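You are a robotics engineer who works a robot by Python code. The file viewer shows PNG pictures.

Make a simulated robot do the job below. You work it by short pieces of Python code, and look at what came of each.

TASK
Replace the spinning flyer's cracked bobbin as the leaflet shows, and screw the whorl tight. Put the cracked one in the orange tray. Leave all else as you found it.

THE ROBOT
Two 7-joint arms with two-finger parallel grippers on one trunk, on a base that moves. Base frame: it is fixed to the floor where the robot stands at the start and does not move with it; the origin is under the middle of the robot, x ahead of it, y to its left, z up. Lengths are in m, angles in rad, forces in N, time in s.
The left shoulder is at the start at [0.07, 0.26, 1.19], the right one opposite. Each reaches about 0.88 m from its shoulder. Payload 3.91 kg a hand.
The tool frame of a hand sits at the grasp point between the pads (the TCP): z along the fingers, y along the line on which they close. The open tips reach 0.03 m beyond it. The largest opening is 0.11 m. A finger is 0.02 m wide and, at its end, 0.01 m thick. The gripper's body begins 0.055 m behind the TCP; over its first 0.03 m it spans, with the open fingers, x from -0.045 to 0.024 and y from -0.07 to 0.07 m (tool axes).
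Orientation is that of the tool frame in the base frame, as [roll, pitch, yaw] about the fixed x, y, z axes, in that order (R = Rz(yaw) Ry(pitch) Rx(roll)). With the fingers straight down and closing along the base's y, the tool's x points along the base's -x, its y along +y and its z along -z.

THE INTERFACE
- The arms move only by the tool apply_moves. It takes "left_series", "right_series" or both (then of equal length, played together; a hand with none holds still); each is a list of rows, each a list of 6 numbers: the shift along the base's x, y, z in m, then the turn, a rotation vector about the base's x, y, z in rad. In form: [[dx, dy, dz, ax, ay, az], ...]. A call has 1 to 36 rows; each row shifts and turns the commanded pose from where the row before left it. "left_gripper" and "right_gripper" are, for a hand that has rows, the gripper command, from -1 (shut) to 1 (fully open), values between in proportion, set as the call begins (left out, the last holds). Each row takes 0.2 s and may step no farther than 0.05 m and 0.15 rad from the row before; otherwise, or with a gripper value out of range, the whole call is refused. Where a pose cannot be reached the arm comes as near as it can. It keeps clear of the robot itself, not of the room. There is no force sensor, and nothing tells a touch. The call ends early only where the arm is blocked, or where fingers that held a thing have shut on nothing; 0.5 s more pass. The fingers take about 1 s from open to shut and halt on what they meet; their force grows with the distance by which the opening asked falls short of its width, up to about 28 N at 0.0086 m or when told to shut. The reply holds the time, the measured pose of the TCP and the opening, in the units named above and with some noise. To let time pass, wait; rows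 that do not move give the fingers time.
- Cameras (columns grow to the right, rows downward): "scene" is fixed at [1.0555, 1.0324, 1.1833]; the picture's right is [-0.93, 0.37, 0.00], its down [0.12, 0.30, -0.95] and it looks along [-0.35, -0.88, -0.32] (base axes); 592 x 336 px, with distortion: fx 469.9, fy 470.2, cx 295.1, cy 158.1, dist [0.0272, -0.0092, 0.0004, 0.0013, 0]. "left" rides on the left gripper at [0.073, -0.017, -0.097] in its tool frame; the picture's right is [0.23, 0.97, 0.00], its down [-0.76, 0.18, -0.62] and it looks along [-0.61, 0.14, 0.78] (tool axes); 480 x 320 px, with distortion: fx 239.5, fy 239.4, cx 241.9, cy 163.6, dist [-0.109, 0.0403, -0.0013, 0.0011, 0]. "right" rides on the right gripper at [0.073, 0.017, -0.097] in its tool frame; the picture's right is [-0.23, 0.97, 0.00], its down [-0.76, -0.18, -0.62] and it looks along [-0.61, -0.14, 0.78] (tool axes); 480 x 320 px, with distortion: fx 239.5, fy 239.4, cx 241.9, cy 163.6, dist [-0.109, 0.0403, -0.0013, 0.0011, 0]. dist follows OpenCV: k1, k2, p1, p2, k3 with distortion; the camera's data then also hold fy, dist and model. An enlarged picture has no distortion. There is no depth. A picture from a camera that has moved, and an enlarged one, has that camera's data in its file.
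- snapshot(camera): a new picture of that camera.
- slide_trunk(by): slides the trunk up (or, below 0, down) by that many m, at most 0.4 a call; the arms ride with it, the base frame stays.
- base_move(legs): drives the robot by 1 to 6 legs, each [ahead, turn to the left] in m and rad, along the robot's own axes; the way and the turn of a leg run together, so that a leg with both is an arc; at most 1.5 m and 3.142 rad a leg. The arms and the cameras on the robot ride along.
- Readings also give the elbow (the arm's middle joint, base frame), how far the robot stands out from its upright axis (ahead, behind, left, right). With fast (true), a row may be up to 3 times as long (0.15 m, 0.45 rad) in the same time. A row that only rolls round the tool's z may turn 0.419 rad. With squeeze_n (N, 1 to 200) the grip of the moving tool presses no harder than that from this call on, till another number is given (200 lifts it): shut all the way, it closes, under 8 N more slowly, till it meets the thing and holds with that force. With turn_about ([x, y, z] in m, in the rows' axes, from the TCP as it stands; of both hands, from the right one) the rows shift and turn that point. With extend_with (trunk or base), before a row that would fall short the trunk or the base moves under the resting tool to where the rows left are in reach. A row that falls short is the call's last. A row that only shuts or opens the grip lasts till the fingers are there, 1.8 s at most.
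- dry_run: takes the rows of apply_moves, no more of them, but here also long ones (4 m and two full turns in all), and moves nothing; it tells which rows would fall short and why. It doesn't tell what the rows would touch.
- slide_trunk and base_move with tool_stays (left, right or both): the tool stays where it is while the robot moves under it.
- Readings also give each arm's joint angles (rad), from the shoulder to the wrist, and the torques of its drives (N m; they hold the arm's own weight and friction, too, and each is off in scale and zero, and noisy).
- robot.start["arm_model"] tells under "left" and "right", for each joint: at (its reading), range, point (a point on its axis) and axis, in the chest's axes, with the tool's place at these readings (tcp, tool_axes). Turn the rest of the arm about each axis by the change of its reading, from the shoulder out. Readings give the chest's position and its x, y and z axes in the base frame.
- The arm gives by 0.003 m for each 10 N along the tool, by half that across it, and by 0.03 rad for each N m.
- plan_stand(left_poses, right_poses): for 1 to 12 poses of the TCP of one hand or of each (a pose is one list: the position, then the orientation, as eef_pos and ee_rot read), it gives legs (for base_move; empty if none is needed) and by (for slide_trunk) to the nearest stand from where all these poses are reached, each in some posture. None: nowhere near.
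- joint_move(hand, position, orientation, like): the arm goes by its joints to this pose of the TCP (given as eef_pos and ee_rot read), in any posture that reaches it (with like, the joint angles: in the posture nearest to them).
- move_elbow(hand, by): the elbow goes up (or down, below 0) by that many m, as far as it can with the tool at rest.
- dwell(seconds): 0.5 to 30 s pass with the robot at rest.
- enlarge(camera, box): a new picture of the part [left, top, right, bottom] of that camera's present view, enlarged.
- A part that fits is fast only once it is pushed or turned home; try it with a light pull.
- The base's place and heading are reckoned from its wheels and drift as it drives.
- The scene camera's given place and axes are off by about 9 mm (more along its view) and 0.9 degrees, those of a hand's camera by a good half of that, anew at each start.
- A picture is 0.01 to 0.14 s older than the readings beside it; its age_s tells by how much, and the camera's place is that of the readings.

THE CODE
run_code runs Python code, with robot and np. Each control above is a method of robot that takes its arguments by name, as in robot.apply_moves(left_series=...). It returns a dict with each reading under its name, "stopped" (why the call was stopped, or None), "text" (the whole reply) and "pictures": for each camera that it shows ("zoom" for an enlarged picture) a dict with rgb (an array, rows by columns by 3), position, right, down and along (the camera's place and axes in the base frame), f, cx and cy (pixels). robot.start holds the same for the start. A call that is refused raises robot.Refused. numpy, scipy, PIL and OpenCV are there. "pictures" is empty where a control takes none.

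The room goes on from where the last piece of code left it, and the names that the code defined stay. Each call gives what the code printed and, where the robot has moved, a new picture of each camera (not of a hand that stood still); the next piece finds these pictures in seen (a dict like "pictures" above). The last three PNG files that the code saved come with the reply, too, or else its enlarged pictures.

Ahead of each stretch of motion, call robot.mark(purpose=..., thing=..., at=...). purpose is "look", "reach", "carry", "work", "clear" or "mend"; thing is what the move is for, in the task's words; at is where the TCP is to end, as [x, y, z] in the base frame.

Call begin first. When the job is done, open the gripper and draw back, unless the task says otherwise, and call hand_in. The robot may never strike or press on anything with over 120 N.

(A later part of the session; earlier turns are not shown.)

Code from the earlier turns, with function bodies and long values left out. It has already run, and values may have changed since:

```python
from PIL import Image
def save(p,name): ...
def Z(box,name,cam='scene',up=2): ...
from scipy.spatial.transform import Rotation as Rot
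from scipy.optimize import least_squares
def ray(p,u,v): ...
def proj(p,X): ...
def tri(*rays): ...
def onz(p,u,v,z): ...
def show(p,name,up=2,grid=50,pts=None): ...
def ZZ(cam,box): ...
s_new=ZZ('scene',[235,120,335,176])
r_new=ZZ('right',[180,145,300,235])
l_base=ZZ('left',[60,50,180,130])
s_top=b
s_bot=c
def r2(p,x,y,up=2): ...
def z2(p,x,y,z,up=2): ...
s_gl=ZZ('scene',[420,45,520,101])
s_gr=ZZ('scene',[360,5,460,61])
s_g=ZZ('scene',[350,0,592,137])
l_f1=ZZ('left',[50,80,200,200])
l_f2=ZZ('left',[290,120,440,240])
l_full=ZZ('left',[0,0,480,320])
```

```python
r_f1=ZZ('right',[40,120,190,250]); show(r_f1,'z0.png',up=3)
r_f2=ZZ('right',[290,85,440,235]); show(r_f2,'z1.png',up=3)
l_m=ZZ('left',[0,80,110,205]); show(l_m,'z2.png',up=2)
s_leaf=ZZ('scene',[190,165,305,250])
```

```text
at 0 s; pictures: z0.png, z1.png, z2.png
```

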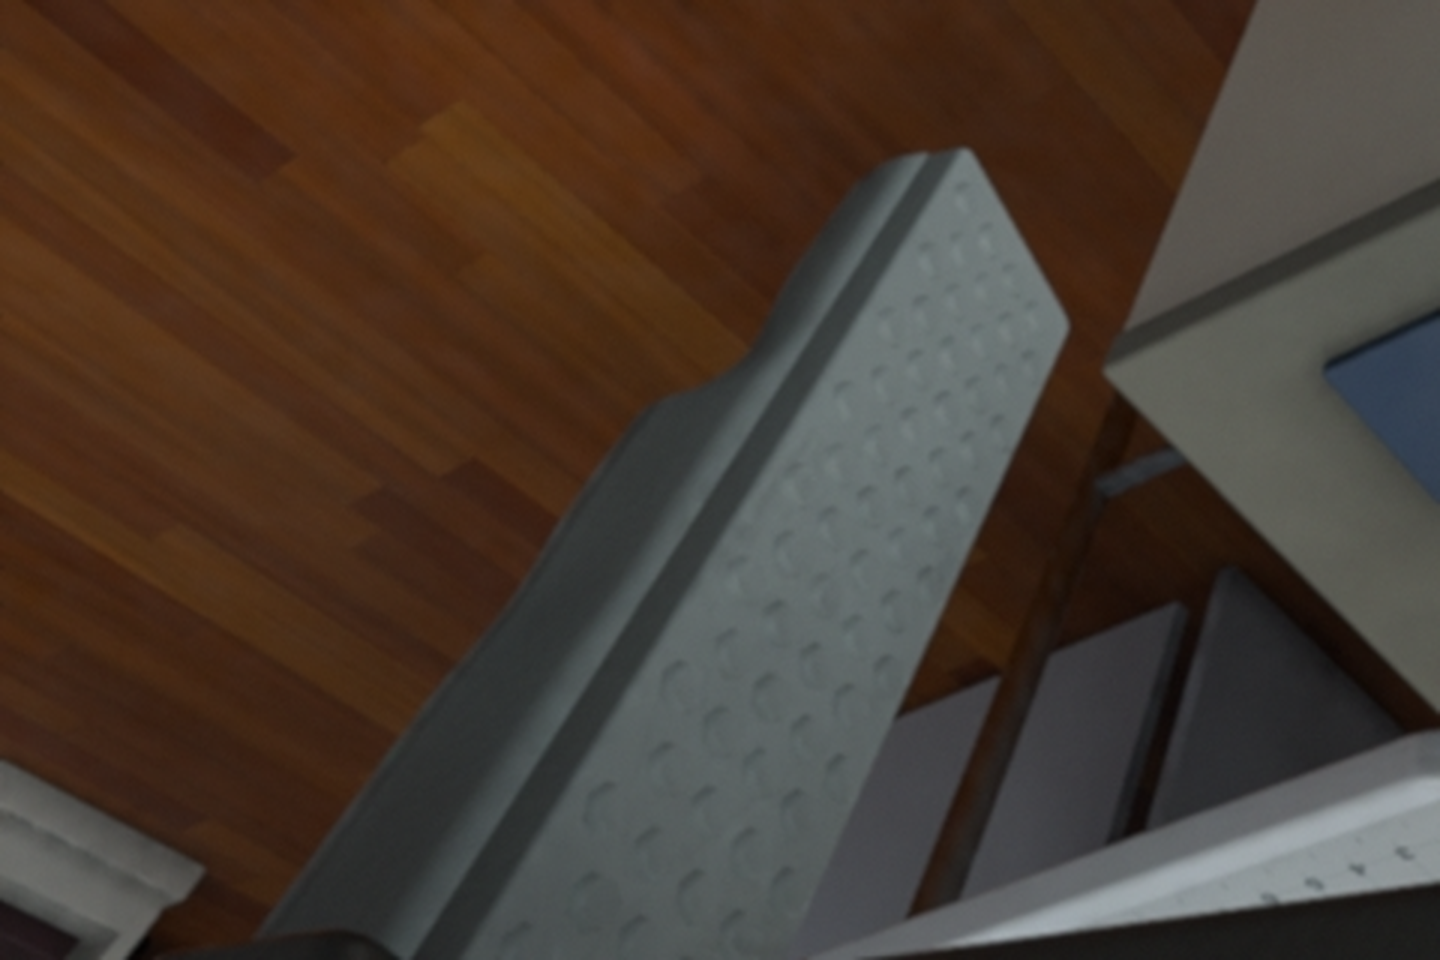

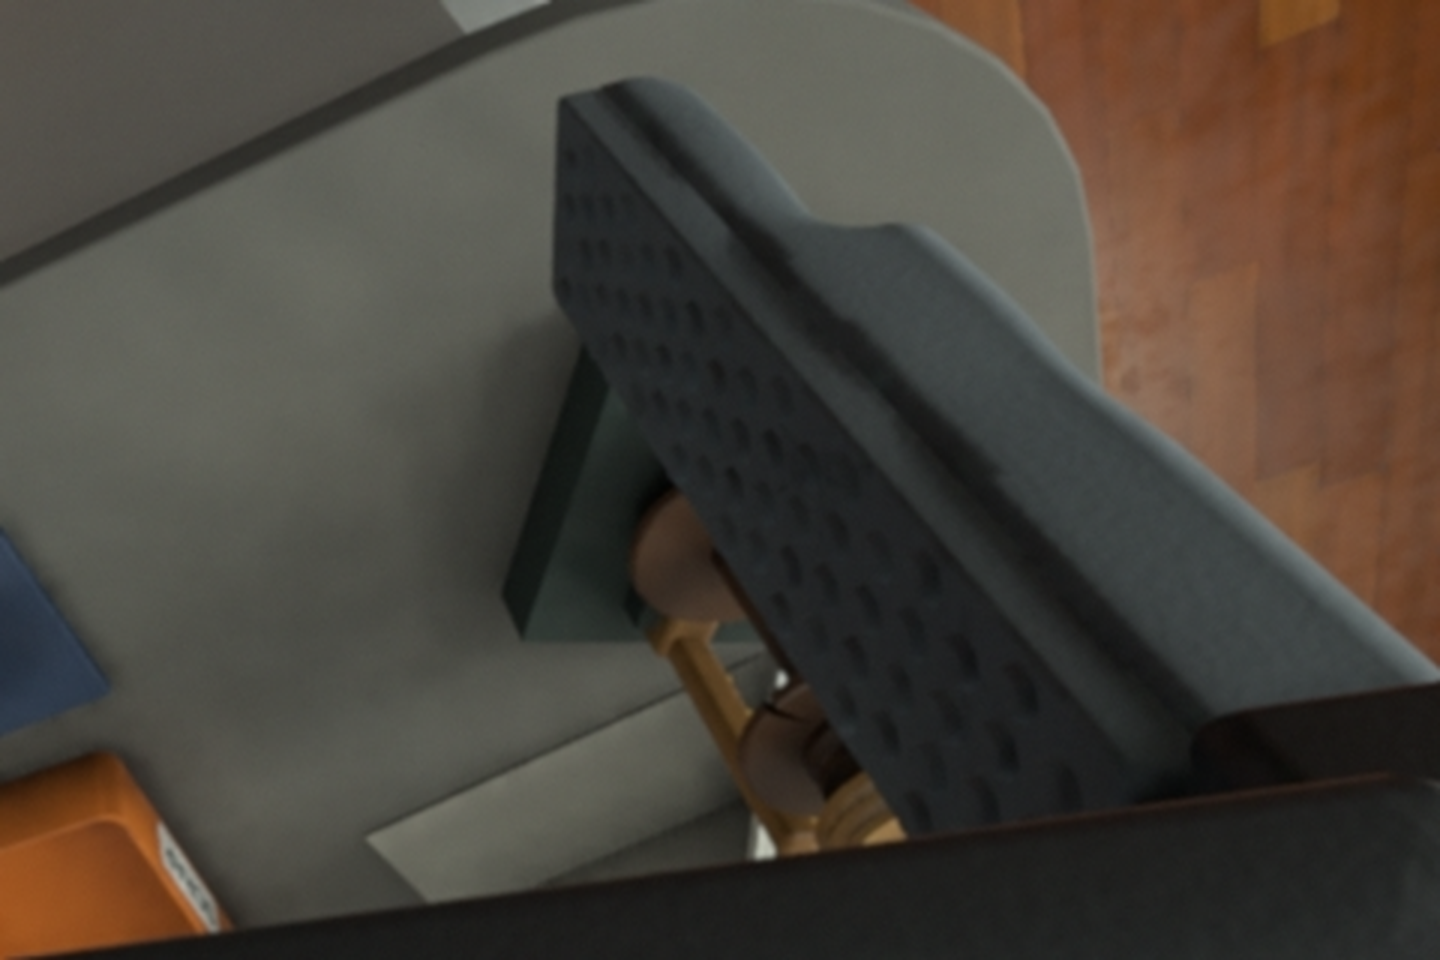

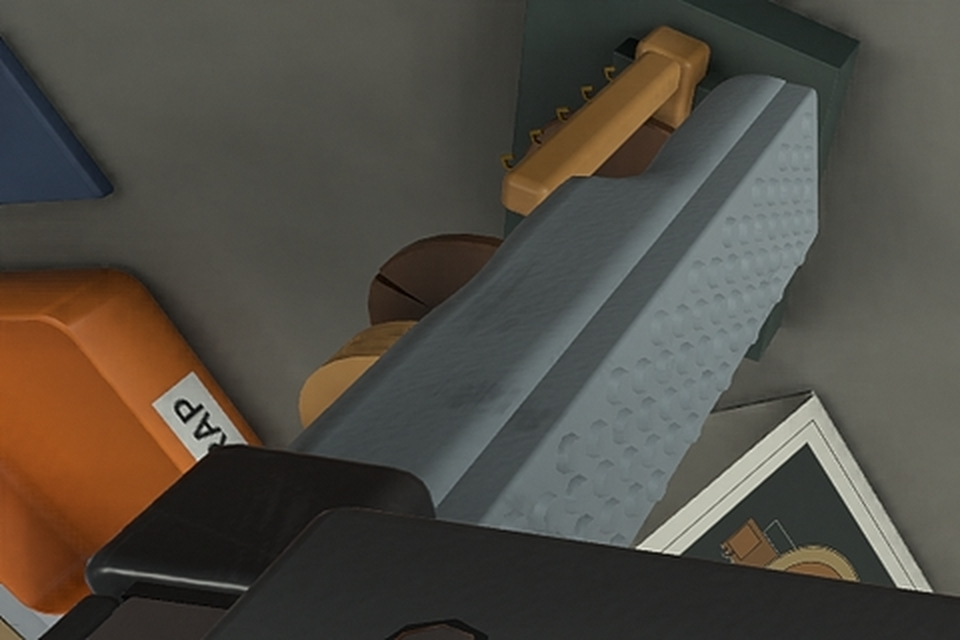

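```python
def Rm(rpy): return Rot.from_euler('xyz',rpy).as_matrix()
def Rc(p): return np.stack([p['right'],p['down'],p['along']],1)
S=robot.start
EXT={}
for h in ('left','right'):
    R=Rm(S[h+'_ee_rot']);t=np.array(S[h+'_eef_pos']);p=S['pictures'][h]
    EXT[h]=(R.T@Rc(p),R.T@(p['position']-t)); print(EXT[h])
CAL={k:np.zeros(6) for k in ('scene','left','right')}
def cor(p,cam,cal=None):
    c=(cal or CAL)[cam]; R=Rc(p); q=dict(p)
    q['position']=p['position']+R@c[:3]; R2=R@Rot.from_rotvec(c[3:]).as_matrix()
    q['right'],q['down'],q['along']=R2.T; return q
def toolpose(p,h):
    R=Rc(p)@EXT[h][0].T; return R,p['position']-R@EXT[h][1]
def px(x,y,up): return np.array([(x+.5)/up-.5,(y+.5)/up-.5])
TL=(Rm(S['left_ee_rot']),np.array(S['left_eef_pos']));TR=(Rm(S['right_ee_rot']),np.array(S['right_eef_pos']))
# finger obs: (pic,cam,T,sx,sy,width,pixel)
FO=[(l_f1,'left',TL,1,-1,.11,px(953,131,3)),(l_f1,'left',TL,-1,-1,.11,px(953,366,3)),
(l_f2,'left',TL,1,1,.11,px(445,101,3)),(l_f2,'left',TL,-1,1,.11,px(341,288,3)),
(r_f1,'right',TR,1,-1,.11,px(968,144,3)),(r_f1,'right',TR,-1,-1,.11,px(1072,325,3)),
(r_f2,'right',TR,1,1,.11,px(559,95,3)),(r_f2,'right',TR,-1,1,.11,px(553,299,3)),
(s_gl,'scene',TL,-1,-1,.11,px(242,466,2)),(s_gl,'scene',TL,1,-1,.11,px(341,460,2)),(s_gl,'scene',TL,-1,1,.11,px(741,584,2)),
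(s_gr,'scene',TR,-1,-1,.11,px(348,538,2)),(s_gr,'scene',TR,1,-1,.11,px(422,535,2)),(s_gr,'scene',TR,-1,1,.11,px(636,581,2))]
# landmarks
LO=[('newtop',s_new,'scene',px(555,103,2)),('newtop',r_new,'right',px(427,526,2)),
('m1',s_new,'scene',px(672,423,2)),('m1',r_new,'right',px(164,185,2)),
('m2',s_new,'scene',px(978,543,2)),('m2',r_new,'right',px(471,39,2)),
('m3',r_new,'right',px(692,354,2)),('m3',l_m,'left',px(108,196,2)),
('t1',s_new,'scene',px(609,368,2)),('t1',r_f1,'right',px(1103,371,3)),
('arm',s_top,'scene',px(827,358,2)),('arm',l_base,'left',px(292,530,2)),
('leaf',s_leaf,'scene',px(915,430,2)),('leaf',l_f1,'left',px(937,694,3)),
('B-+t',s_bot,'scene',px(968,437,2)),('B-+t',l_base,'left',px(774,337,2)),
('B-+b',s_bot,'scene',px(962,575,2)),('B-+b',l_base,'left',px(805,295,2)),
('B--t',l_base,'left',px(307,135,2)),('B--b',l_base,'left',px(367,98,2)),
('B++t',s_bot,'scene',px(216,487,2)),('B++b',s_bot,'scene',px(216,627,2)),('B++b',l_f1,'left',px(902,485,3)),
('B+-t',s_bot,'scene',px(127,281,2)),('B+-t',r_f2,'right',px(523,640,3)),('B+-b',r_f2,'right',px(502,596,3)),
('B++t',l_f1,'left',px(859,566,3))]
LO=[o for o in LO if not(o[0]=='B++b' and o[2]=='left')]
def BA(FO,LO,init,extra=None,verbose=True):
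    keys=list(init); sizes=[np.size(init[k]) for k in keys]
    x0=np.concatenate([np.ravel(init[k]) for k in keys])
    def un(x):
        d={};i=0
        for k,s in zip(keys,sizes): d[k]=x[i:i+s];i+=s
        return d
    def P(d,n):
        if n[0]=='B':
            cx,cy,a,L,W,H=d['base']; sx=1 if n[1]=='+' else -1; sy=1 if n[2]=='+' else -1
            return np.array([cx+sx*L*np.cos(a)-sy*W*np.sin(a),cy+sx*L*np.sin(a)+sy*W*np.cos(a),d['tz'][0]+(H if n[3]=='t' else 0)])
        if n in('m1','m2','m3','m4'): return np.r_[d[n],d['mz']]
        if n=='t1': return np.r_[d[n],d['tz']]
        if n=='tip': return np.r_[d['base'][:2],d['tipz']]
        return d[n]
    def res(x,pr=False):
        d=un(x);r=[]
        for p,cam,T,sx,sy,w,uv in FO:
            X=T[0]@np.array([sx*d['fing'][0],sy*(w/2+d['fing'][1]),d['fing'][2]])+T[1]
            q=cor(p,cam,d); e=proj(q,X)[0]-uv; dist=(X-q['position'])@q['along']
            e=e*dist/p['f']
            if pr: print('F',cam,e*1000)
            r+=list(e/(0.0007 if cam=='scene' else 0.00015))
        for n,p,cam,uv in LO:
            X=P(d,n);q=cor(p,cam,d); dist=(X-q['position'])@q['along']; e=(proj(q,X)[0]-uv)*dist/p['f']
            if pr: print(n,cam,e*1000)
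            r+=list(e/(0.0004 if cam=='scene' else 0.0008))
        r+=list(d['scene']/np.array([.006,.006,.012,.012,.012,.012]))
        for h in('left','right'): r+=list(d[h]/np.array([.003,.003,.006,.007,.007,.007]))
        r+=list((d['fing']-[.01,0,.03])/np.array([.001,.0005,.002]))
        if extra: r+=list(extra(d))
        return np.array(r)
    s=least_squares(res,x0,x_scale=0.01,loss='soft_l1')
    res(s.x,verbose); sd=np.sqrt(np.diag(np.linalg.inv(s.jac.T@s.jac)))
    return un(s.x),un(sd)
LO.append(('tip',s_top,'scene',px(552,121,2)))
init=dict(scene=np.zeros(6),left=np.zeros(6),right=np.zeros(6),fing=[.01,0,.03],base=[.61,.17,-.25,.065,.05,.028],tz=[.742],mz=[.747],tipz=[.94],
 m1=[.57,-.21],m2=[.54,-.1],m3=[.7,-.05],t1=[.57,-.27],newtop=[.63,-.13,.86],arm=[.56,.18,.88],leaf=[.75,.25,.76])
D,SD=BA(FO,LO,init)
for k in D: print(k,D[k],SD[k])
for k in CAL: CAL[k]=D[k]
```

```text
(array([[ 0.2261, -0.7603, -0.6089],
       [ 0.9741,  0.1779,  0.1397],
       [ 0.0021, -0.6248,  0.7808]]), array([ 0.0729, -0.0165, -0.0973]))
(array([[-0.2265, -0.7609, -0.608 ],
       [ 0.9739, -0.1768, -0.1417],
       [ 0.0003, -0.6243,  0.7813]]), array([ 0.0726,  0.0157, -0.0974]))
F left [-0.0996  0.015 ]
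F left [ 0.1215 -0.0424]
F left [-0.083  -0.0746]
F left [0.0499 0.1506]
F right [-0.0361 -0.0675]
F right [0.0213 0.052 ]
F right [0.0464 0.1179]
F right [-0.0263 -0.1084]
F scene [0.086  0.2492]
F scene [ 0.3051 -0.0919]
F scene [ 0.2187 -0.4993]
F scene [0.1449 0.274 ]
F scene [-0.0703  0.1854]
F scene [-0.5854  0.0246]
newtop scene [-0.0041 -0.005 ]
newtop right [ 0.007  -0.0241]
m1 scene [-0.0407  0.614 ]
m1 right [-0.425  -0.2503]
m2 scene [ 0.0861 -0.2206]
m2 right [0.1827 0.5482]
m3 right [ 0.4851 -0.102 ]
m3 left [-0.4868  0.1916]
t1 scene [ 0.0421 -1.3139]
t1 right [0.4921 0.211 ]
arm scene [0.0967 0.0982]
arm left [-0.3796  0.4441]
leaf scene [0.0036 0.0036]
leaf left [-0.013   0.0146]
B-+t scene [ 0.0047 -0.1083]
B-+t left [-0.1549 -0.3378]
B-+b scene [-0.1245  0.05  ]
B-+b left [ 0.2961 -0.4915]
B--t left [ 0.14   -0.3168]
B--b left [0.3946 0.2653]
B++t scene [ 0.0368 -0.0854]
B++b scene [-0.0454  0.1167]
B+-t scene [0.0631 0.1334]
B+-t right [-0.2706  0.4655]
B+-b right [-0.4477 -1.0673]
B++t left [ 0.5673 -0.0691]
tip scene [-0.1938 -0.0039]
scene [ 0.002   0.0036 -0.0024  0.0131 -0.0025  0.005 ] [0.0032 0.0025 0.0052 0.0016 0.0019 0.0021]
left [-0.0013  0.0023  0.0007  0.0052  0.0017  0.0054] [0.0006 0.0014 0.0018 0.0045 0.0034 0.0015]
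right [ 0.0021 -0.0035  0.0114  0.0057 -0.0053 -0.0035] [0.0007 0.0013 0.0018 0.0024 0.0046 0.0016]
fing [0.0099 0.0003 0.0289] [0.0001 0.0004 0.002 ]
base [ 0.6143  0.1709 -0.2328  0.069   0.0493  0.0275] [0.0015 0.0014 0.004  0.0004 0.0004 0.0004]
tz [0.7497] [0.0027]
mz [0.7558] [0.0027]
tipz [0.9347] [0.0023]
m1 [ 0.5677 -0.2103] [0.0013 0.0024]
m2 [ 0.5342 -0.0973] [0.0012 0.0019]
m3 [ 0.6851 -0.0521] [0.0021 0.0023]
t1 [ 0.556  -0.2855] [0.0013 0.0029]
newtop [ 0.6267 -0.1313  0.864 ] [0.0014 0.0019 0.0024]
arm [0.5633 0.1836 0.8879] [0.0012 0.0012 0.0023]
leaf [0.7432 0.2182 0.766 ] [0.0022 0.0016 0.0027]
at 0 s; pictures: none, as the robot has not moved
```

```python
def circ(c,r,z,n=180):
    a=np.linspace(0,2*np.pi,n,endpoint=False); return np.stack([c[0]+r*np.cos(a),c[1]+r*np.sin(a),np.full(n,z)],1)
def meas(p,c,xl,xr,yfront,up=2):
    q=cor(p,'scene')
    def f(v):
        uv=(proj(q,circ(c,v[0],v[1],720))+.5)*up-.5
        return [uv[:,0].max()-uv[:,0].min()-(xr-xl),uv[:,1].max()-yfront]
    return least_squares(f,[.02,.9],x_scale=.01).x
AX=D['base'][:2].copy()
for n,p,a_ in [('whorl top',s_top,(396,708,171)),('whorl bot',s_top,(396,705,259)),('spacer bot',s_top,(488,609,300)),('pulley top',s_top,(439,658,315)),('pulley bot',s_top,(439,657,391)),('flange top',s_top,(350,744,421)),('flange bot',s_top,(350,744,446)),('core bot',s_bot,(479,595,244)),('lowfl top',s_bot,(345,728,298)),('lowfl bot',s_bot,(345,728,324))]:
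    print(n,meas(p,AX,*a_))
NB=D['newtop'][:2].copy()
for n,a_ in [('hole',(536,575,108)),('top',(470,642,125)),('fl top',(402,711,206)),('fl bot',(402,711,226)),('core',(516,607,531)),('low top',(410,714,573)),('low bot',(410,714,592))]:
    print(n,meas(s_new,NB,*a_))
p=ZZ('scene',[205,125,275,165]); 
im=p['rgb']; Image.fromarray(im[100:260,240:380]).resize((1120,1280),Image.BICUBIC).save('z0.png')
```

```text
whorl top [0.0278 0.9328]
whorl bot [0.0277 0.9168]
spacer bot [0.0109 0.9045]
pulley top [0.0197 0.9043]
pulley bot [0.0197 0.8902]
flange top [0.0356 0.8896]
flange bot [0.0356 0.885 ]
core bot [0.0108 0.804 ]
lowfl top [0.0355 0.8033]
lowfl bot [0.0355 0.7983]
hole [0.0045 0.864 ]
top [0.0198 0.8639]
fl top [0.0356 0.8493]
fl bot [0.0357 0.8446]
core [0.0107 0.7637]
low top [0.0358 0.762 ]
low bot [0.0358 0.7574]
at 0 s; pictures: z0.png
```

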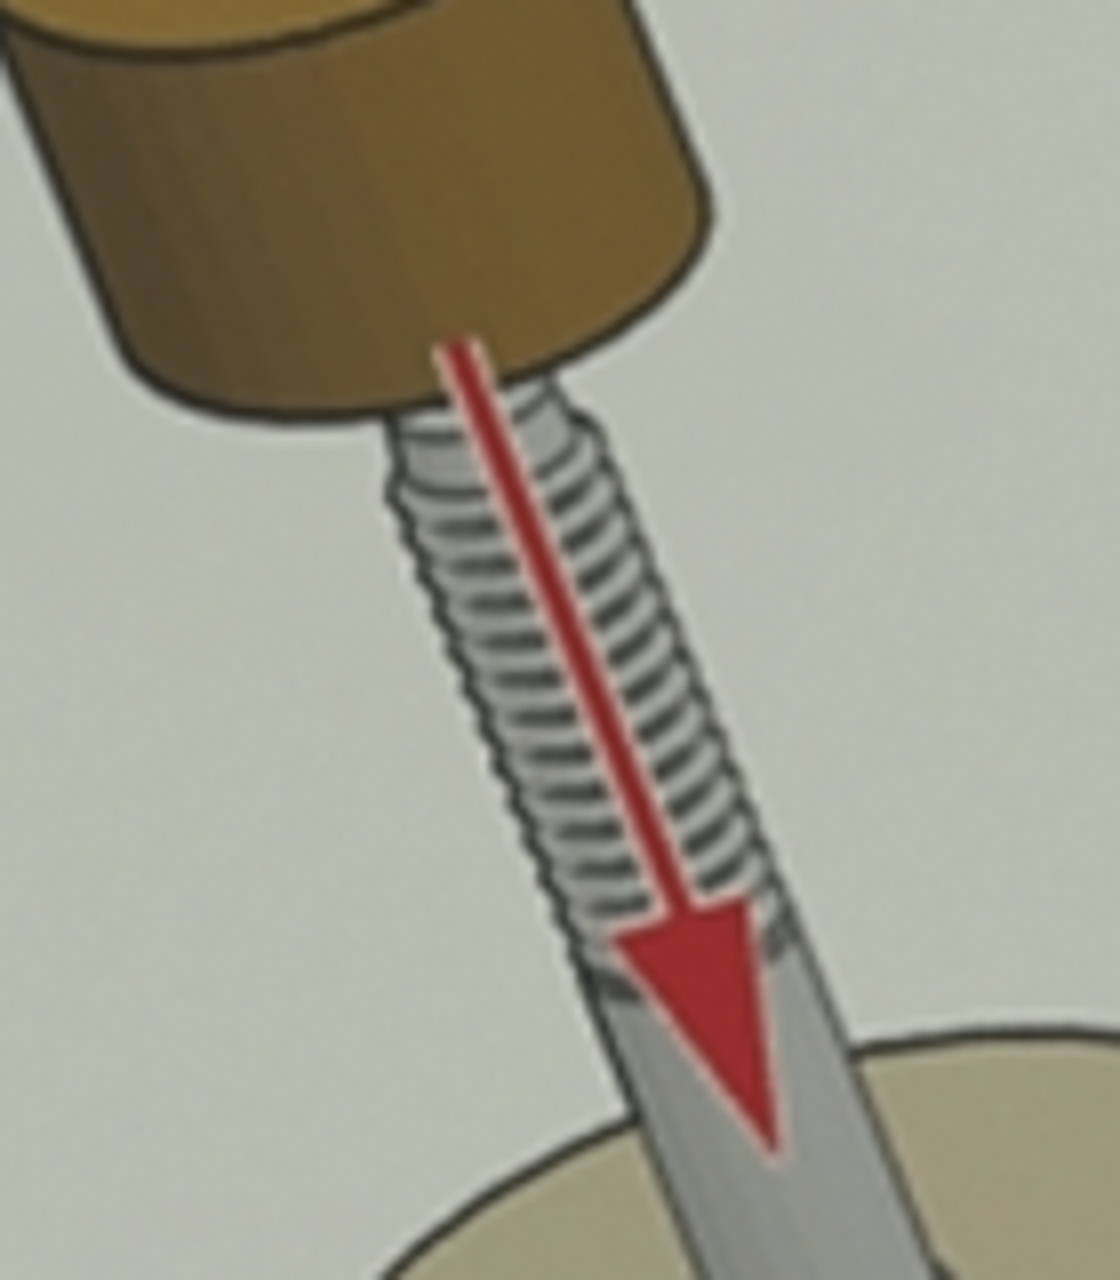

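```python
sc=cor(S['pictures']['scene'],'scene')
BL=onz(sc,103,322,.752);BR=onz(sc,296,224,.752)
e=(BR-BL)/np.linalg.norm(BR-BL)
o,d=ray(sc,243,92); TRc=o+d*((BR-o)@e)/(d@e)
o,d=ray(sc,31,128); 
print(BL,BR,TRc, 'TL',o+d*((BL-o)@e)/(d@e), proj(sc,BL+TRc-BR))
print('leaf foot',z2(cor(r_f2,'right'),366,838,.751,3))
rn=cor(r_new,'right');lm=cor(l_m,'left')
print('tray corner',tri(r2(rn,700,497),r2(lm,62,320)))
print('tray c2',z2(rn,398,603,.79),'foot',z2(rn,692,424,.75),z2(lm,118,268,.75), 'far', z2(lm,55,612,.79))
print('table edge',[onz(cor(S['pictures']['right'],'right'),u,v,.75) for u,v in [(250,132),(330,94),(380,84),(415,100),(424,140)]])
print(robot.dry_run(left_series=[[.1604,-.1892,-.06,0,0,-2.7],[0,0,-.057,0,0,-2.9]])['text'])
```

```text
[1.0993 0.4037 0.752 ] [0.7262 0.2166 0.752 ] [0.7918 0.0858 1.0099] TL [1.1631 0.2765 1.0137] [[ 30.3558 130.1266]]
leaf foot [0.8109 0.0467 0.751 ]
tray corner (array([ 0.7245, -0.0588,  0.7878]), [np.float64(3.8218139631587577e-07), np.float64(3.8218139623162204e-07)])
tray c2 [ 0.7579 -0.1798  0.79  ] foot [ 0.7282 -0.059   0.75  ] [ 0.7248 -0.0658  0.75  ] far [ 0.9095 -0.128   0.79  ]
table edge [array([ 0.4976, -0.0644,  0.75  ]), array([0.4495, 0.0998, 0.75  ]), array([0.4489, 0.1932, 0.75  ]), array([0.4963, 0.2667, 0.75  ]), array([0.6003, 0.3071, 0.75  ])]
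every row is in reach
at 0 s; pictures: scene
```

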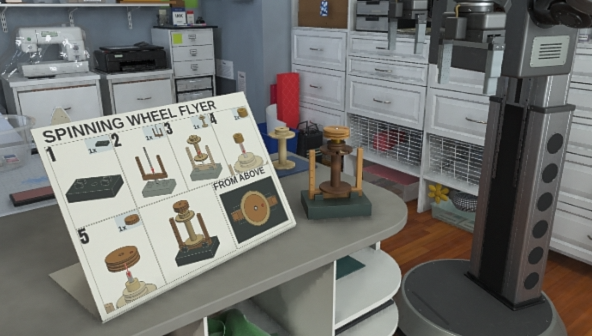

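```python
CMD={h:[np.array(S[h+'_eef_pos']),Rm([np.pi,0,np.pi])] for h in('left','right')}
LOG=[]
def rep(r,h):
    R=Rm(r[h+'_ee_rot']); e=Rot.from_matrix(R@CMD[h][1].T).as_rotvec()
    print(h,'t',r['t'],'stopped',r['stopped'],'pos',np.array(r[h+'_eef_pos']),'cmd',CMD[h][0],'rot err',e,'w',r[h+'_grip_width'])
    print('   q',r[h+'_joint angles'],'tau',r[h+'_joint torques'],'chest',r['chest position'][2])
def ease(n):
    t=np.linspace(0,1,n+1); 
    if n<4: return t
    v=np.minimum(1,np.minimum(np.arange(n)+.7,n-np.arange(n)-.3)/2.5); return np.r_[0,np.cumsum(v)]/v.sum()
def rows_to(dp,dr,v=.03,w=.14,n=None):
    dp=np.array(dp,float);dr=np.array(dr,float)
    if n is None:
        n=1
        while np.diff(ease(n)).max()*np.linalg.norm(dp)>v or np.diff(ease(n)).max()*np.linalg.norm(dr)>w: n+=1
    return [list(np.r_[dp,dr]*s) for s in np.diff(ease(n))]
def play(quiet=False,**kw):
    r=robot.apply_moves(**kw); LOG.append(r)
    for h in('left','right'):
        if h+'_series' in kw:
            for row in kw[h+'_series']:
                CMD[h][0]=CMD[h][0]+row[:3]; CMD[h][1]=Rot.from_rotvec(row[3:]).as_matrix()@CMD[h][1]
            if not quiet or r['stopped']: rep(r,h)
    return r
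def gw(w): return float(np.clip(w/.11*2-1,-1,1))
robot.mark(purpose='reach',thing='whorl',at=[AX[0],AX[1],.9485])
rows=rows_to(np.r_[AX,1.0]-CMD['left'][0],[0,0,-2.75]); print(len(rows))
r=play(left_series=rows); print(r['text'])
r_h1=r
h1=ZZ('left',[120,0,400,187]); show(h1,'z0.png',3)
s_h1=ZZ('scene',[285,75,405,143]); show(s_h1,'z1.png')
```

```text
22
left t 5.0 stopped None pos [0.6152 0.1716 1.0006] cmd [0.6143 0.1709 1.    ] rot err [-0.0011  0.0039 -0.0026] w 0.1101
   q [2.004, 0.192, -2.229, 1.342, -1.107, 0.541, -0.047] tau [24.75, -1.38, 5.63, -4.97, -0.28, -0.15, -0.04] chest 1.1896
t: 5.0
left_eef_pos: [0.6152, 0.1716, 1.0006]
left_ee_rot: [3.142, 0.004, 0.389]
left_grip_width: 0.1101
left_joint angles: [2.004, 0.192, -2.229, 1.342, -1.107, 0.541, -0.047]
left_joint torques: [24.75, -1.38, 5.63, -4.97, -0.28, -0.15, -0.04]
left_elbow: [0.4192, 0.3081, 1.3323]
right_eef_pos: [0.3147, -0.0365, 1.0918]
right_ee_rot: [3.141, -0.001, 3.141]
right_grip_width: 0.11
right_joint angles: [2.007, 0.082, -1.333, 2.302, -1.459, 0.499, -2.412]
right_joint torques: [17.54, 3.89, 6.15, -3.11, 0.04, -0.08, -0.16]
right_elbow: [0.412, -0.2622, 1.3569]
left joints allow a turn about the tool's z of: [3.142, -3.142]
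trunk travel left (down, up): [-0.7, 0.24]
robot x, y, heading: [-0.0028, 0.0012, 0.001]
stands out: [0.703, 0.284, 0.39, 0.339]
chest position: [0.0005, 0.0, 1.1896]
chest axes: [[1.0, 0.0, -0.0002], [0.0, 1.0, -0.0002], [0.0002, 0.0002, 1.0]]
at 5 s; pictures: scene, left, z0.png, z1.png
```

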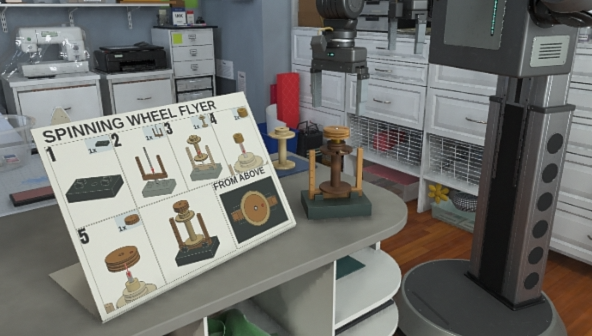

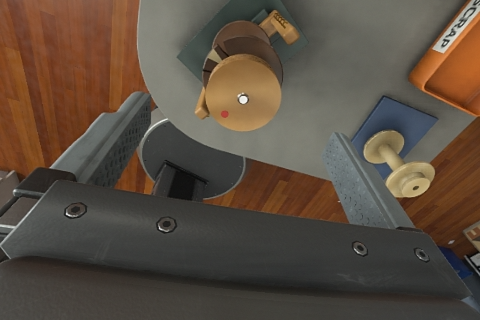

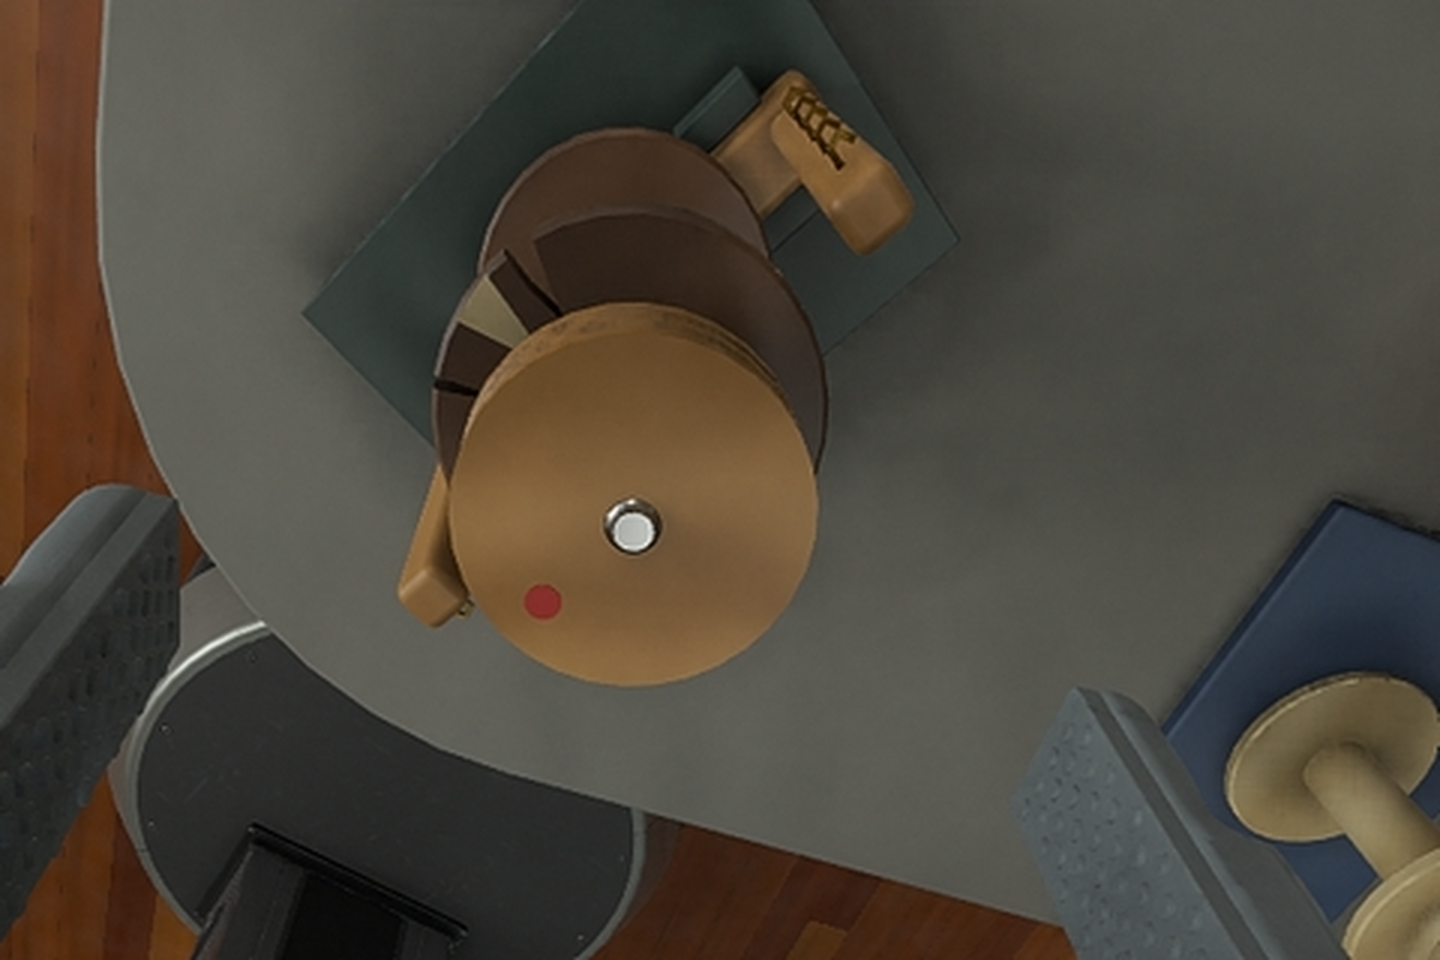

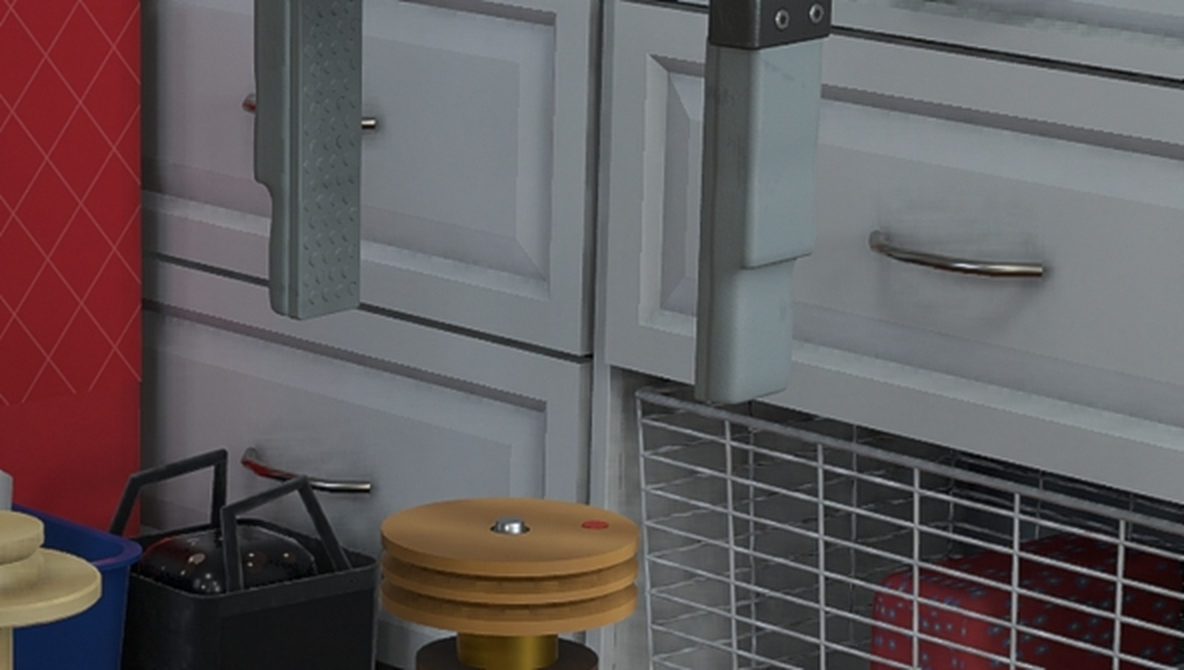

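```python
h1n=ZZ('left',[320,90,480,205]); show(h1n,'z0.png',3)
h1t=ZZ('left',[340,0,480,125]); show(h1t,'z1.png',2)
print(h1['position'],h1n['position'],seen['left']['position'],r_h1['pictures']['left']['position'] if 'left' in r_h1['pictures'] else None)
q=cor(h1,'left'); print(z2(q,633,531,.9347,3), z2(q,542,602,.9328,3),z2(cor(s_top,'scene'),654,125,.9328))
```

```text
[0.6762 0.2155 1.0973] [0.6762 0.2155 1.0973] [0.6762 0.2155 1.0973] None
[0.6167 0.1735 0.9347] [0.5983 0.1779 0.9328] [0.5955 0.1744 0.9328]
at 5 s; pictures: z0.png, z1.png
```

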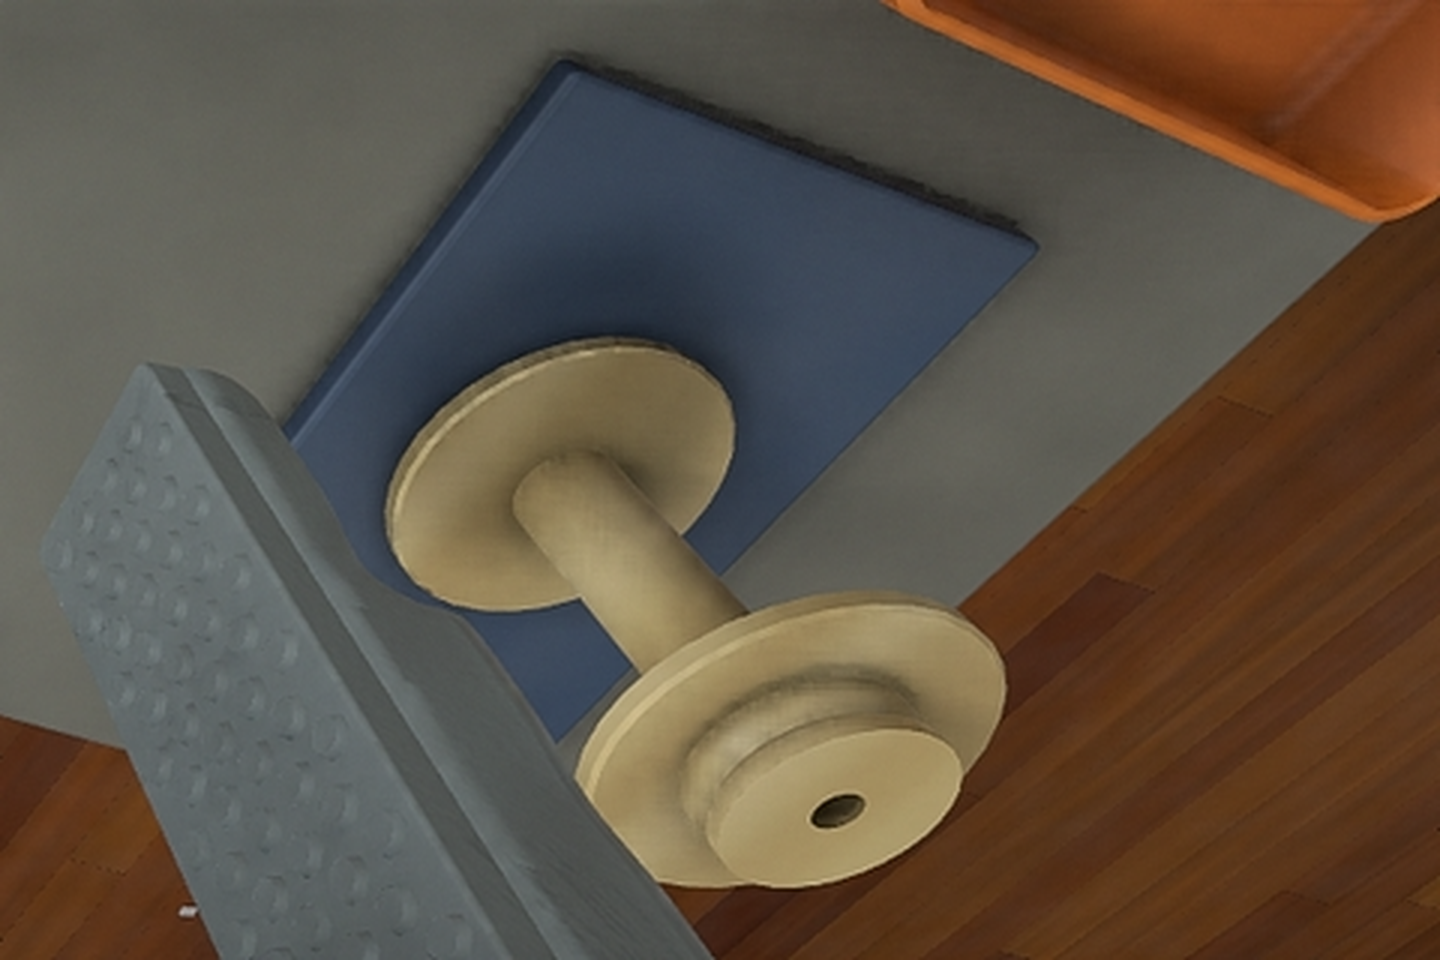

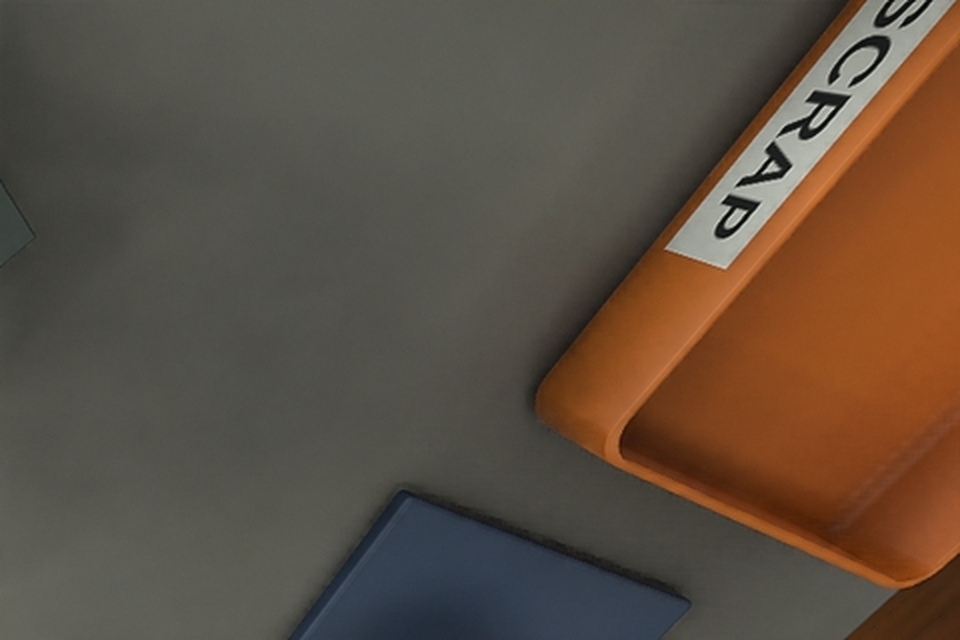

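```python
def TP(r,h): return (Rm(r[h+'_ee_rot']),np.array(r[h+'_eef_pos']))
T1=TP(r_h1,'left'); print(T1[0].T@(h1['position']-T1[1]), Rot.from_matrix(T1[0].T@Rc(h1)@EXT['left'][0].T).as_rotvec())
LO+=[('tip',h1,'left',px(633,531,3)),('dot',h1,'left',px(542,602,3)),('dot',s_top,'scene',px(654,125,2)),
('B-+t',h1,'left',px(302,314,3)),('B+-t',h1,'left',px(959,238,3)),('arm',h1,'left',px(430,598,3)),
('newtop',h1n,'left',px(837,811,3)),('m3',h1n,'left',px(573,61,3)),('m4',h1n,'left',px(1041,246,3)),
('arm2',h1,'left',px(874,213,3)),('arm2',s_top,'scene',px(260,383,2))]
FO+=[(s_h1,'scene',T1,1,1,.11,px(298,320,2)),(s_h1,'scene',T1,-1,1,.11,px(360,307,2)),(s_h1,'scene',T1,1,-1,.11,px(694,398,2))]
init=dict(D);init.update(dot=[.596,.175,.933],m4=[.72,-.16],arm2=[.665,.16,.888])
D,SD=BA(FO,LO,init)
for k in D: print(k,D[k],SD[k])
```

```text
[ 0.0727 -0.0175 -0.097 ] [-0.001   0.0024 -0.0015]
F left [-0.1003  0.0248]
F left [ 0.0806 -0.0105]
F left [-0.0562 -0.0837]
F left [0.0022 0.045 ]
F right [-0.0336 -0.0713]
F right [0.0114 0.0621]
F right [0.0718 0.1317]
F right [-0.0485 -0.1308]
F scene [0.022  0.2546]
F scene [ 0.1781 -0.0742]
F scene [-0.0168 -0.3669]
F scene [0.3328 0.1184]
F scene [0.0924 0.0428]
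F scene [-0.3553  0.06  ]
F scene [-0.2002 -0.113 ]
F scene [-0.409  -0.2021]
F scene [-0.491   0.0103]
newtop scene [-0.1007  0.0476]
newtop right [ 0.2514 -0.1462]
m1 scene [-0.0744  0.6113]
m1 right [-0.3987 -0.4779]
m2 scene [ 0.063  -0.1044]
m2 right [0.0794 0.354 ]
m3 right [1.4796 0.0602]
m3 left [-0.6394  0.7281]
t1 scene [ 0.0573 -1.8936]
t1 right [0.4978 0.3005]
arm scene [0.1574 0.1181]
arm left [-0.0177  0.9623]
leaf scene [-0.0055 -0.0056]
leaf left [ 0.0202 -0.0229]
B-+t scene [-0.0043 -0.1393]
B-+t left [-0.1053 -0.3728]
B-+b scene [-0.1806  0.0641]
B-+b left [ 0.1647 -0.7531]
B--t left [ 0.2753 -0.1351]
B--b left [0.3687 0.2057]
B++t scene [ 0.102  -0.1409]
B++b scene [-0.0195  0.1142]
B+-t scene [0.0197 0.1802]
B+-t right [-0.4384  0.6712]
B+-b right [-0.7155 -0.8941]
B++t left [ 0.3482 -0.2637]
tip scene [0.0522 0.0187]
tip left [0.1713 0.161 ]
dot left [ 0.1136 -0.0812]
dot scene [ 0.033  -0.0101]
B-+t left [-0.1139 -0.5447]
B+-t left [ 0.3928 -0.3319]
arm left [0.4266 0.3937]
newtop left [-0.0734  0.6147]
m3 left [-0.0584  0.6071]
m4 left [-0.  0.]
arm2 left [ 0.4794 -0.1565]
arm2 scene [0.1226 0.0116]
scene [-0.0013  0.0035 -0.0085  0.0117 -0.0009  0.0041] [0.0015 0.0023 0.0019 0.0012 0.0014 0.0012]
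left [-0.0025  0.0015  0.     -0.0014  0.0088  0.0066] [0.0002 0.0013 0.0017 0.0016 0.0013 0.0012]
right [ 0.0014 -0.0034  0.0108  0.005  -0.0013 -0.0027] [0.0003 0.0013 0.0017 0.0014 0.0021 0.0016]
fing [0.0099 0.0005 0.0289] [0.0001 0.0003 0.002 ]
base [ 0.6165  0.173  -0.2319  0.0693  0.0492  0.0277] [0.0003 0.0004 0.0032 0.0002 0.0003 0.0004]
tz [0.7487] [0.0021]
mz [0.7543] [0.0022]
tipz [0.9345] [0.0021]
m1 [ 0.5692 -0.2095] [0.0007 0.0013]
m2 [ 0.5357 -0.0963] [0.0007 0.0011]
m3 [ 0.6884 -0.0496] [0.0008 0.001 ]
t1 [ 0.5574 -0.2847] [0.0008 0.0015]
newtop [ 0.6288 -0.1304  0.863 ] [0.0006 0.0011 0.0021]
arm [0.565  0.1851 0.8874] [0.0006 0.0006 0.0021]
leaf [0.7461 0.2207 0.7653] [0.0007 0.0008 0.0022]
dot [0.5984 0.1777 0.9331] [0.0006 0.0009 0.0021]
m4 [ 0.7216 -0.1644] [0.001  0.0018]
arm2 [0.6677 0.1603 0.8878] [0.0006 0.0009 0.0021]
at 5 s; pictures: none, as the robot has not moved
```

```python
for k in CAL: CAL[k]=D[k]
AX=D['base'][:2].copy()
robot.mark(purpose='reach',thing='whorl',at=[AX[0],AX[1],.947])
rows=rows_to(np.array([.6156,.1723,.9465])-CMD['left'][0],[0,0,-2.85],w=.149); print(len(rows))
r=play(left_series=rows,left_gripper=gw(.074)); r_h2=r
h2=ZZ('left',[160,70,320,177]); show(h2,'z0.png',3)
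s_h2=ZZ('scene',[290,105,390,161]); show(s_h2,'z1.png')
T2=TP(r_h2,'left'); print(T2[0].T@(h2['position']-T2[1]), Rot.from_matrix(T2[0].T@Rc(h2)@EXT['left'][0].T).as_rotvec())
```

```text
22
left t 9.7 stopped None pos [0.6161 0.1738 0.9466] cmd [0.6156 0.1723 0.9465] rot err [0.0014 0.0024 0.0014] w 0.0739
   q [1.939, 0.176, -2.316, 1.353, -0.974, 0.494, -2.838] tau [26.28, -1.21, 5.22, -4.94, -0.15, -0.09, -0.11] chest 1.1898
[ 0.0726 -0.0184 -0.0965] [-0.0014  0.0024 -0.0003]
at 10 s; pictures: scene, left, z0.png, z1.png
```

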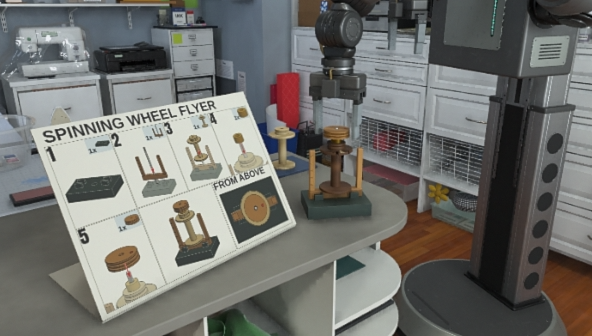

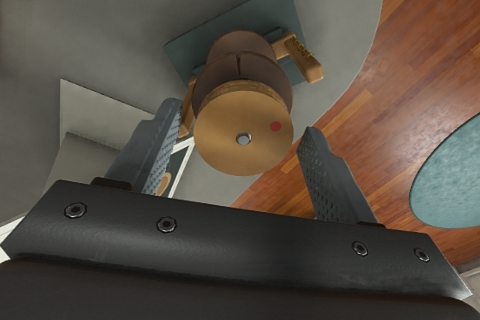

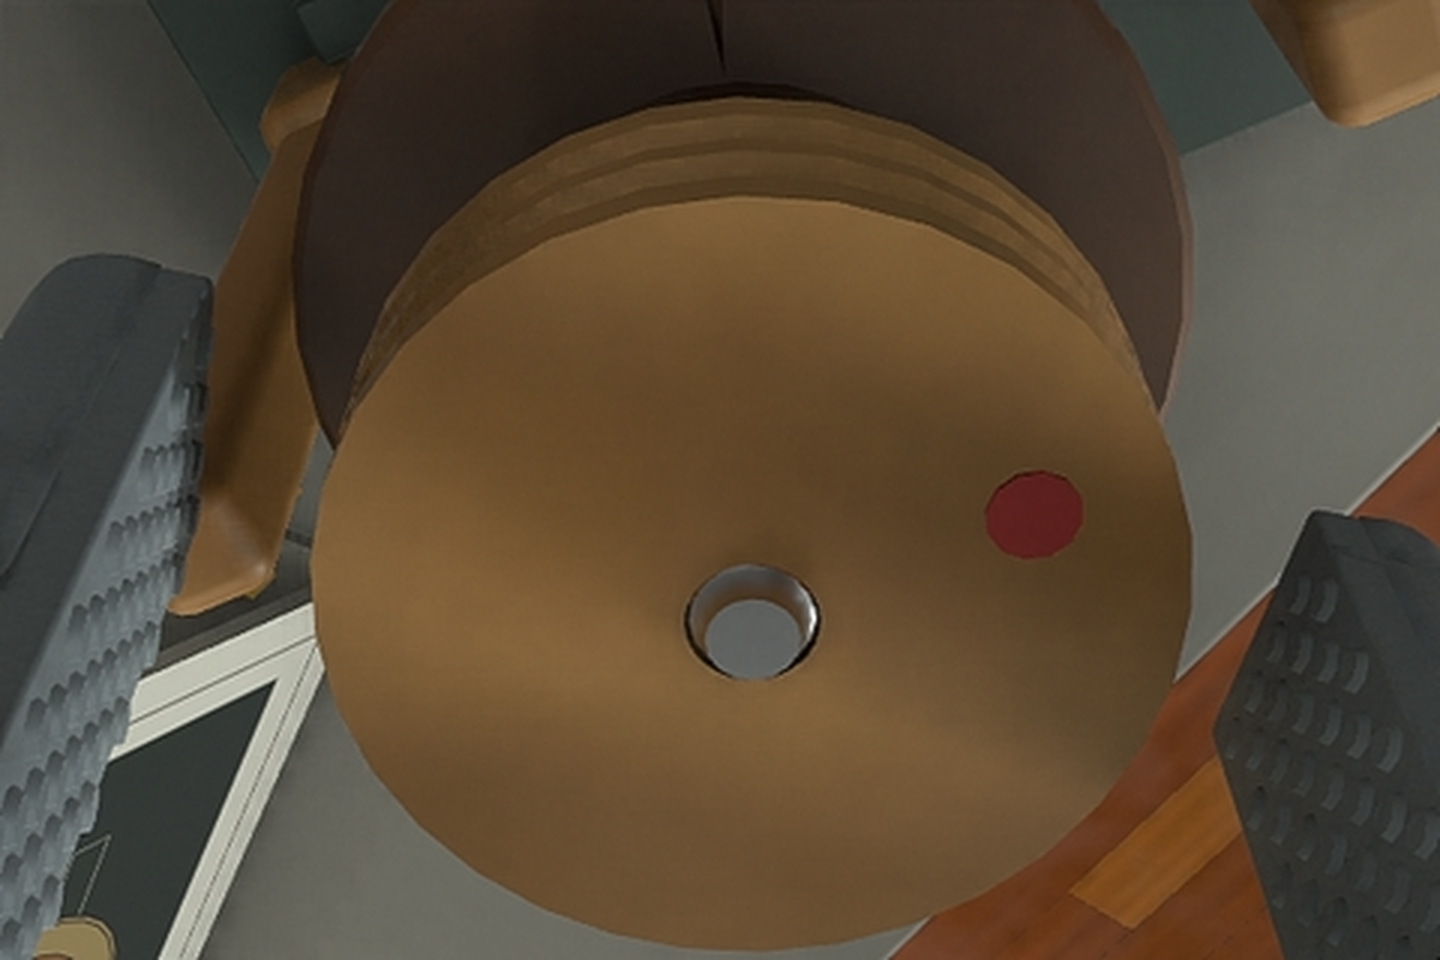

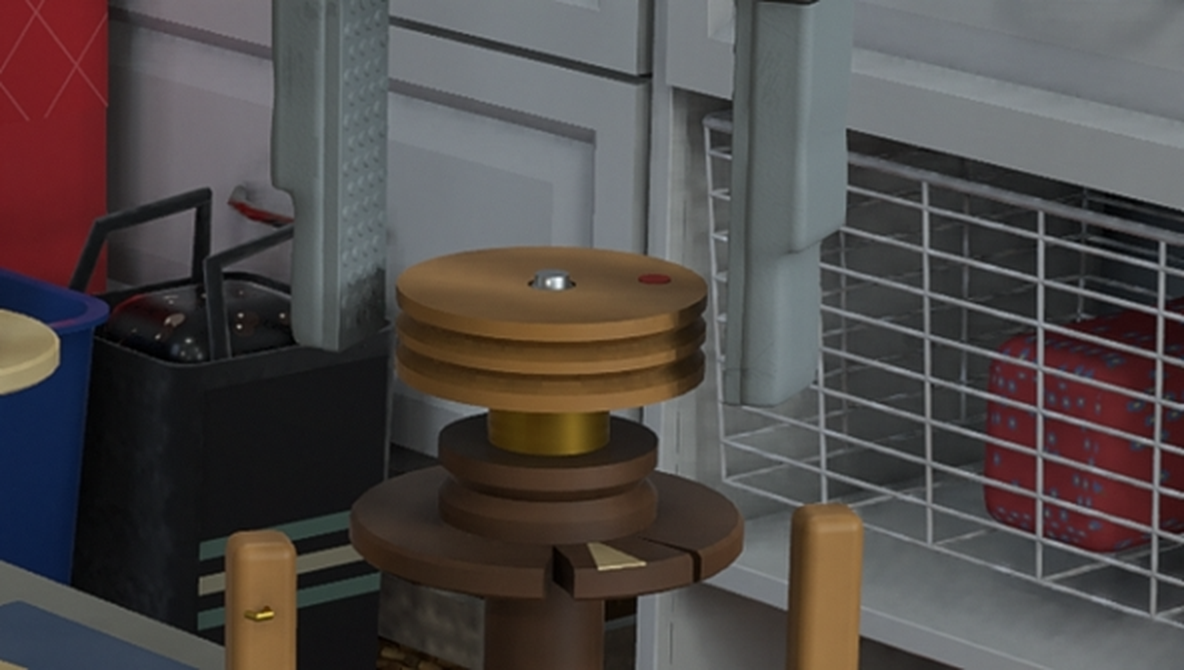

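```python
R0=Rm([np.pi,0,np.pi])
for p,yaw,pos in((h1,-2.75,[.6143,.1709,1.0]),(h2,-5.6,[.6156,.1723,.9465])):
    R=Rot.from_rotvec([0,0,yaw]).as_matrix()@R0
    print(R.T@(p['position']-pos), Rot.from_matrix(R.T@Rc(p)@EXT['left'][0].T).as_rotvec())
def intool(p,h):
    q=dict(p);q['position']=EXT[h][1];q['right'],q['down'],q['along']=EXT[h][0].T; return cor(q,h)
def fitcirc(q,pts,up,r=None,z=None,x0=(0,0,.015)):
    # horizontal circle in q's frame (normal z); either r or z known
    def f(v):
        zz=z if z is not None else v[2]; rr=r if r is not None else v[2]
        P=np.array([z2(q,x,y,zz,up) for x,y in pts]); return np.linalg.norm(P[:,:2]-v[:2],axis=1)-rr
    s=least_squares(f,x0,x_scale=.01); return s.x,np.abs(s.fun).max()
q=intool(h2,'left')
for sx,sy in((1,-1),(-1,-1),(1,1),(-1,1)): print((proj(q,np.array([sx*.0099,sy*(.037+.0005),.0289]))+.5)*3-.5)
wp=[(311,580),(1193,560),(750,195),(750,951),(420,355),(1060,325),(430,835),(1075,835)]
print(fitcirc(q,wp,3,r=.0277))
print(z2(q,751,640,.0115,3))
qs=cor(s_h2,'scene')
for sx,sy in((1,-1),(-1,-1),(1,1),(-1,1)): print((proj(qs,T2[0]@np.array([sx*.0099,sy*(.037+.0005),.0289])+T2[1])+.5)*2-.5)
print(meas(s_top,AX,396,708,171),meas(s_top,AX,396,705,259))
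```

```text
[ 0.0742 -0.0176 -0.0973] [-0.0006 -0.0016  0.0011]
[ 0.0712 -0.0179 -0.0966] [-0.004   0.0034 -0.0017]
[[217.4299 275.5534]]
[[196.1271 538.8471]]
[[1313.9231  504.7987]]
[[1209.9542  731.7883]]
(array([ 0.0006, -0.0003,  0.0143]), np.float64(0.0007129482879201648))
[ 0.0015 -0.0008  0.0115]
[[390.5728 328.7795]]
[[343.4593 353.6277]]
[[769.8529 378.2926]]
[[727.4645 404.8515]]
[0.0279 0.9327] [0.0278 0.9167]
at 10 s; pictures: none, as the robot has not moved
```

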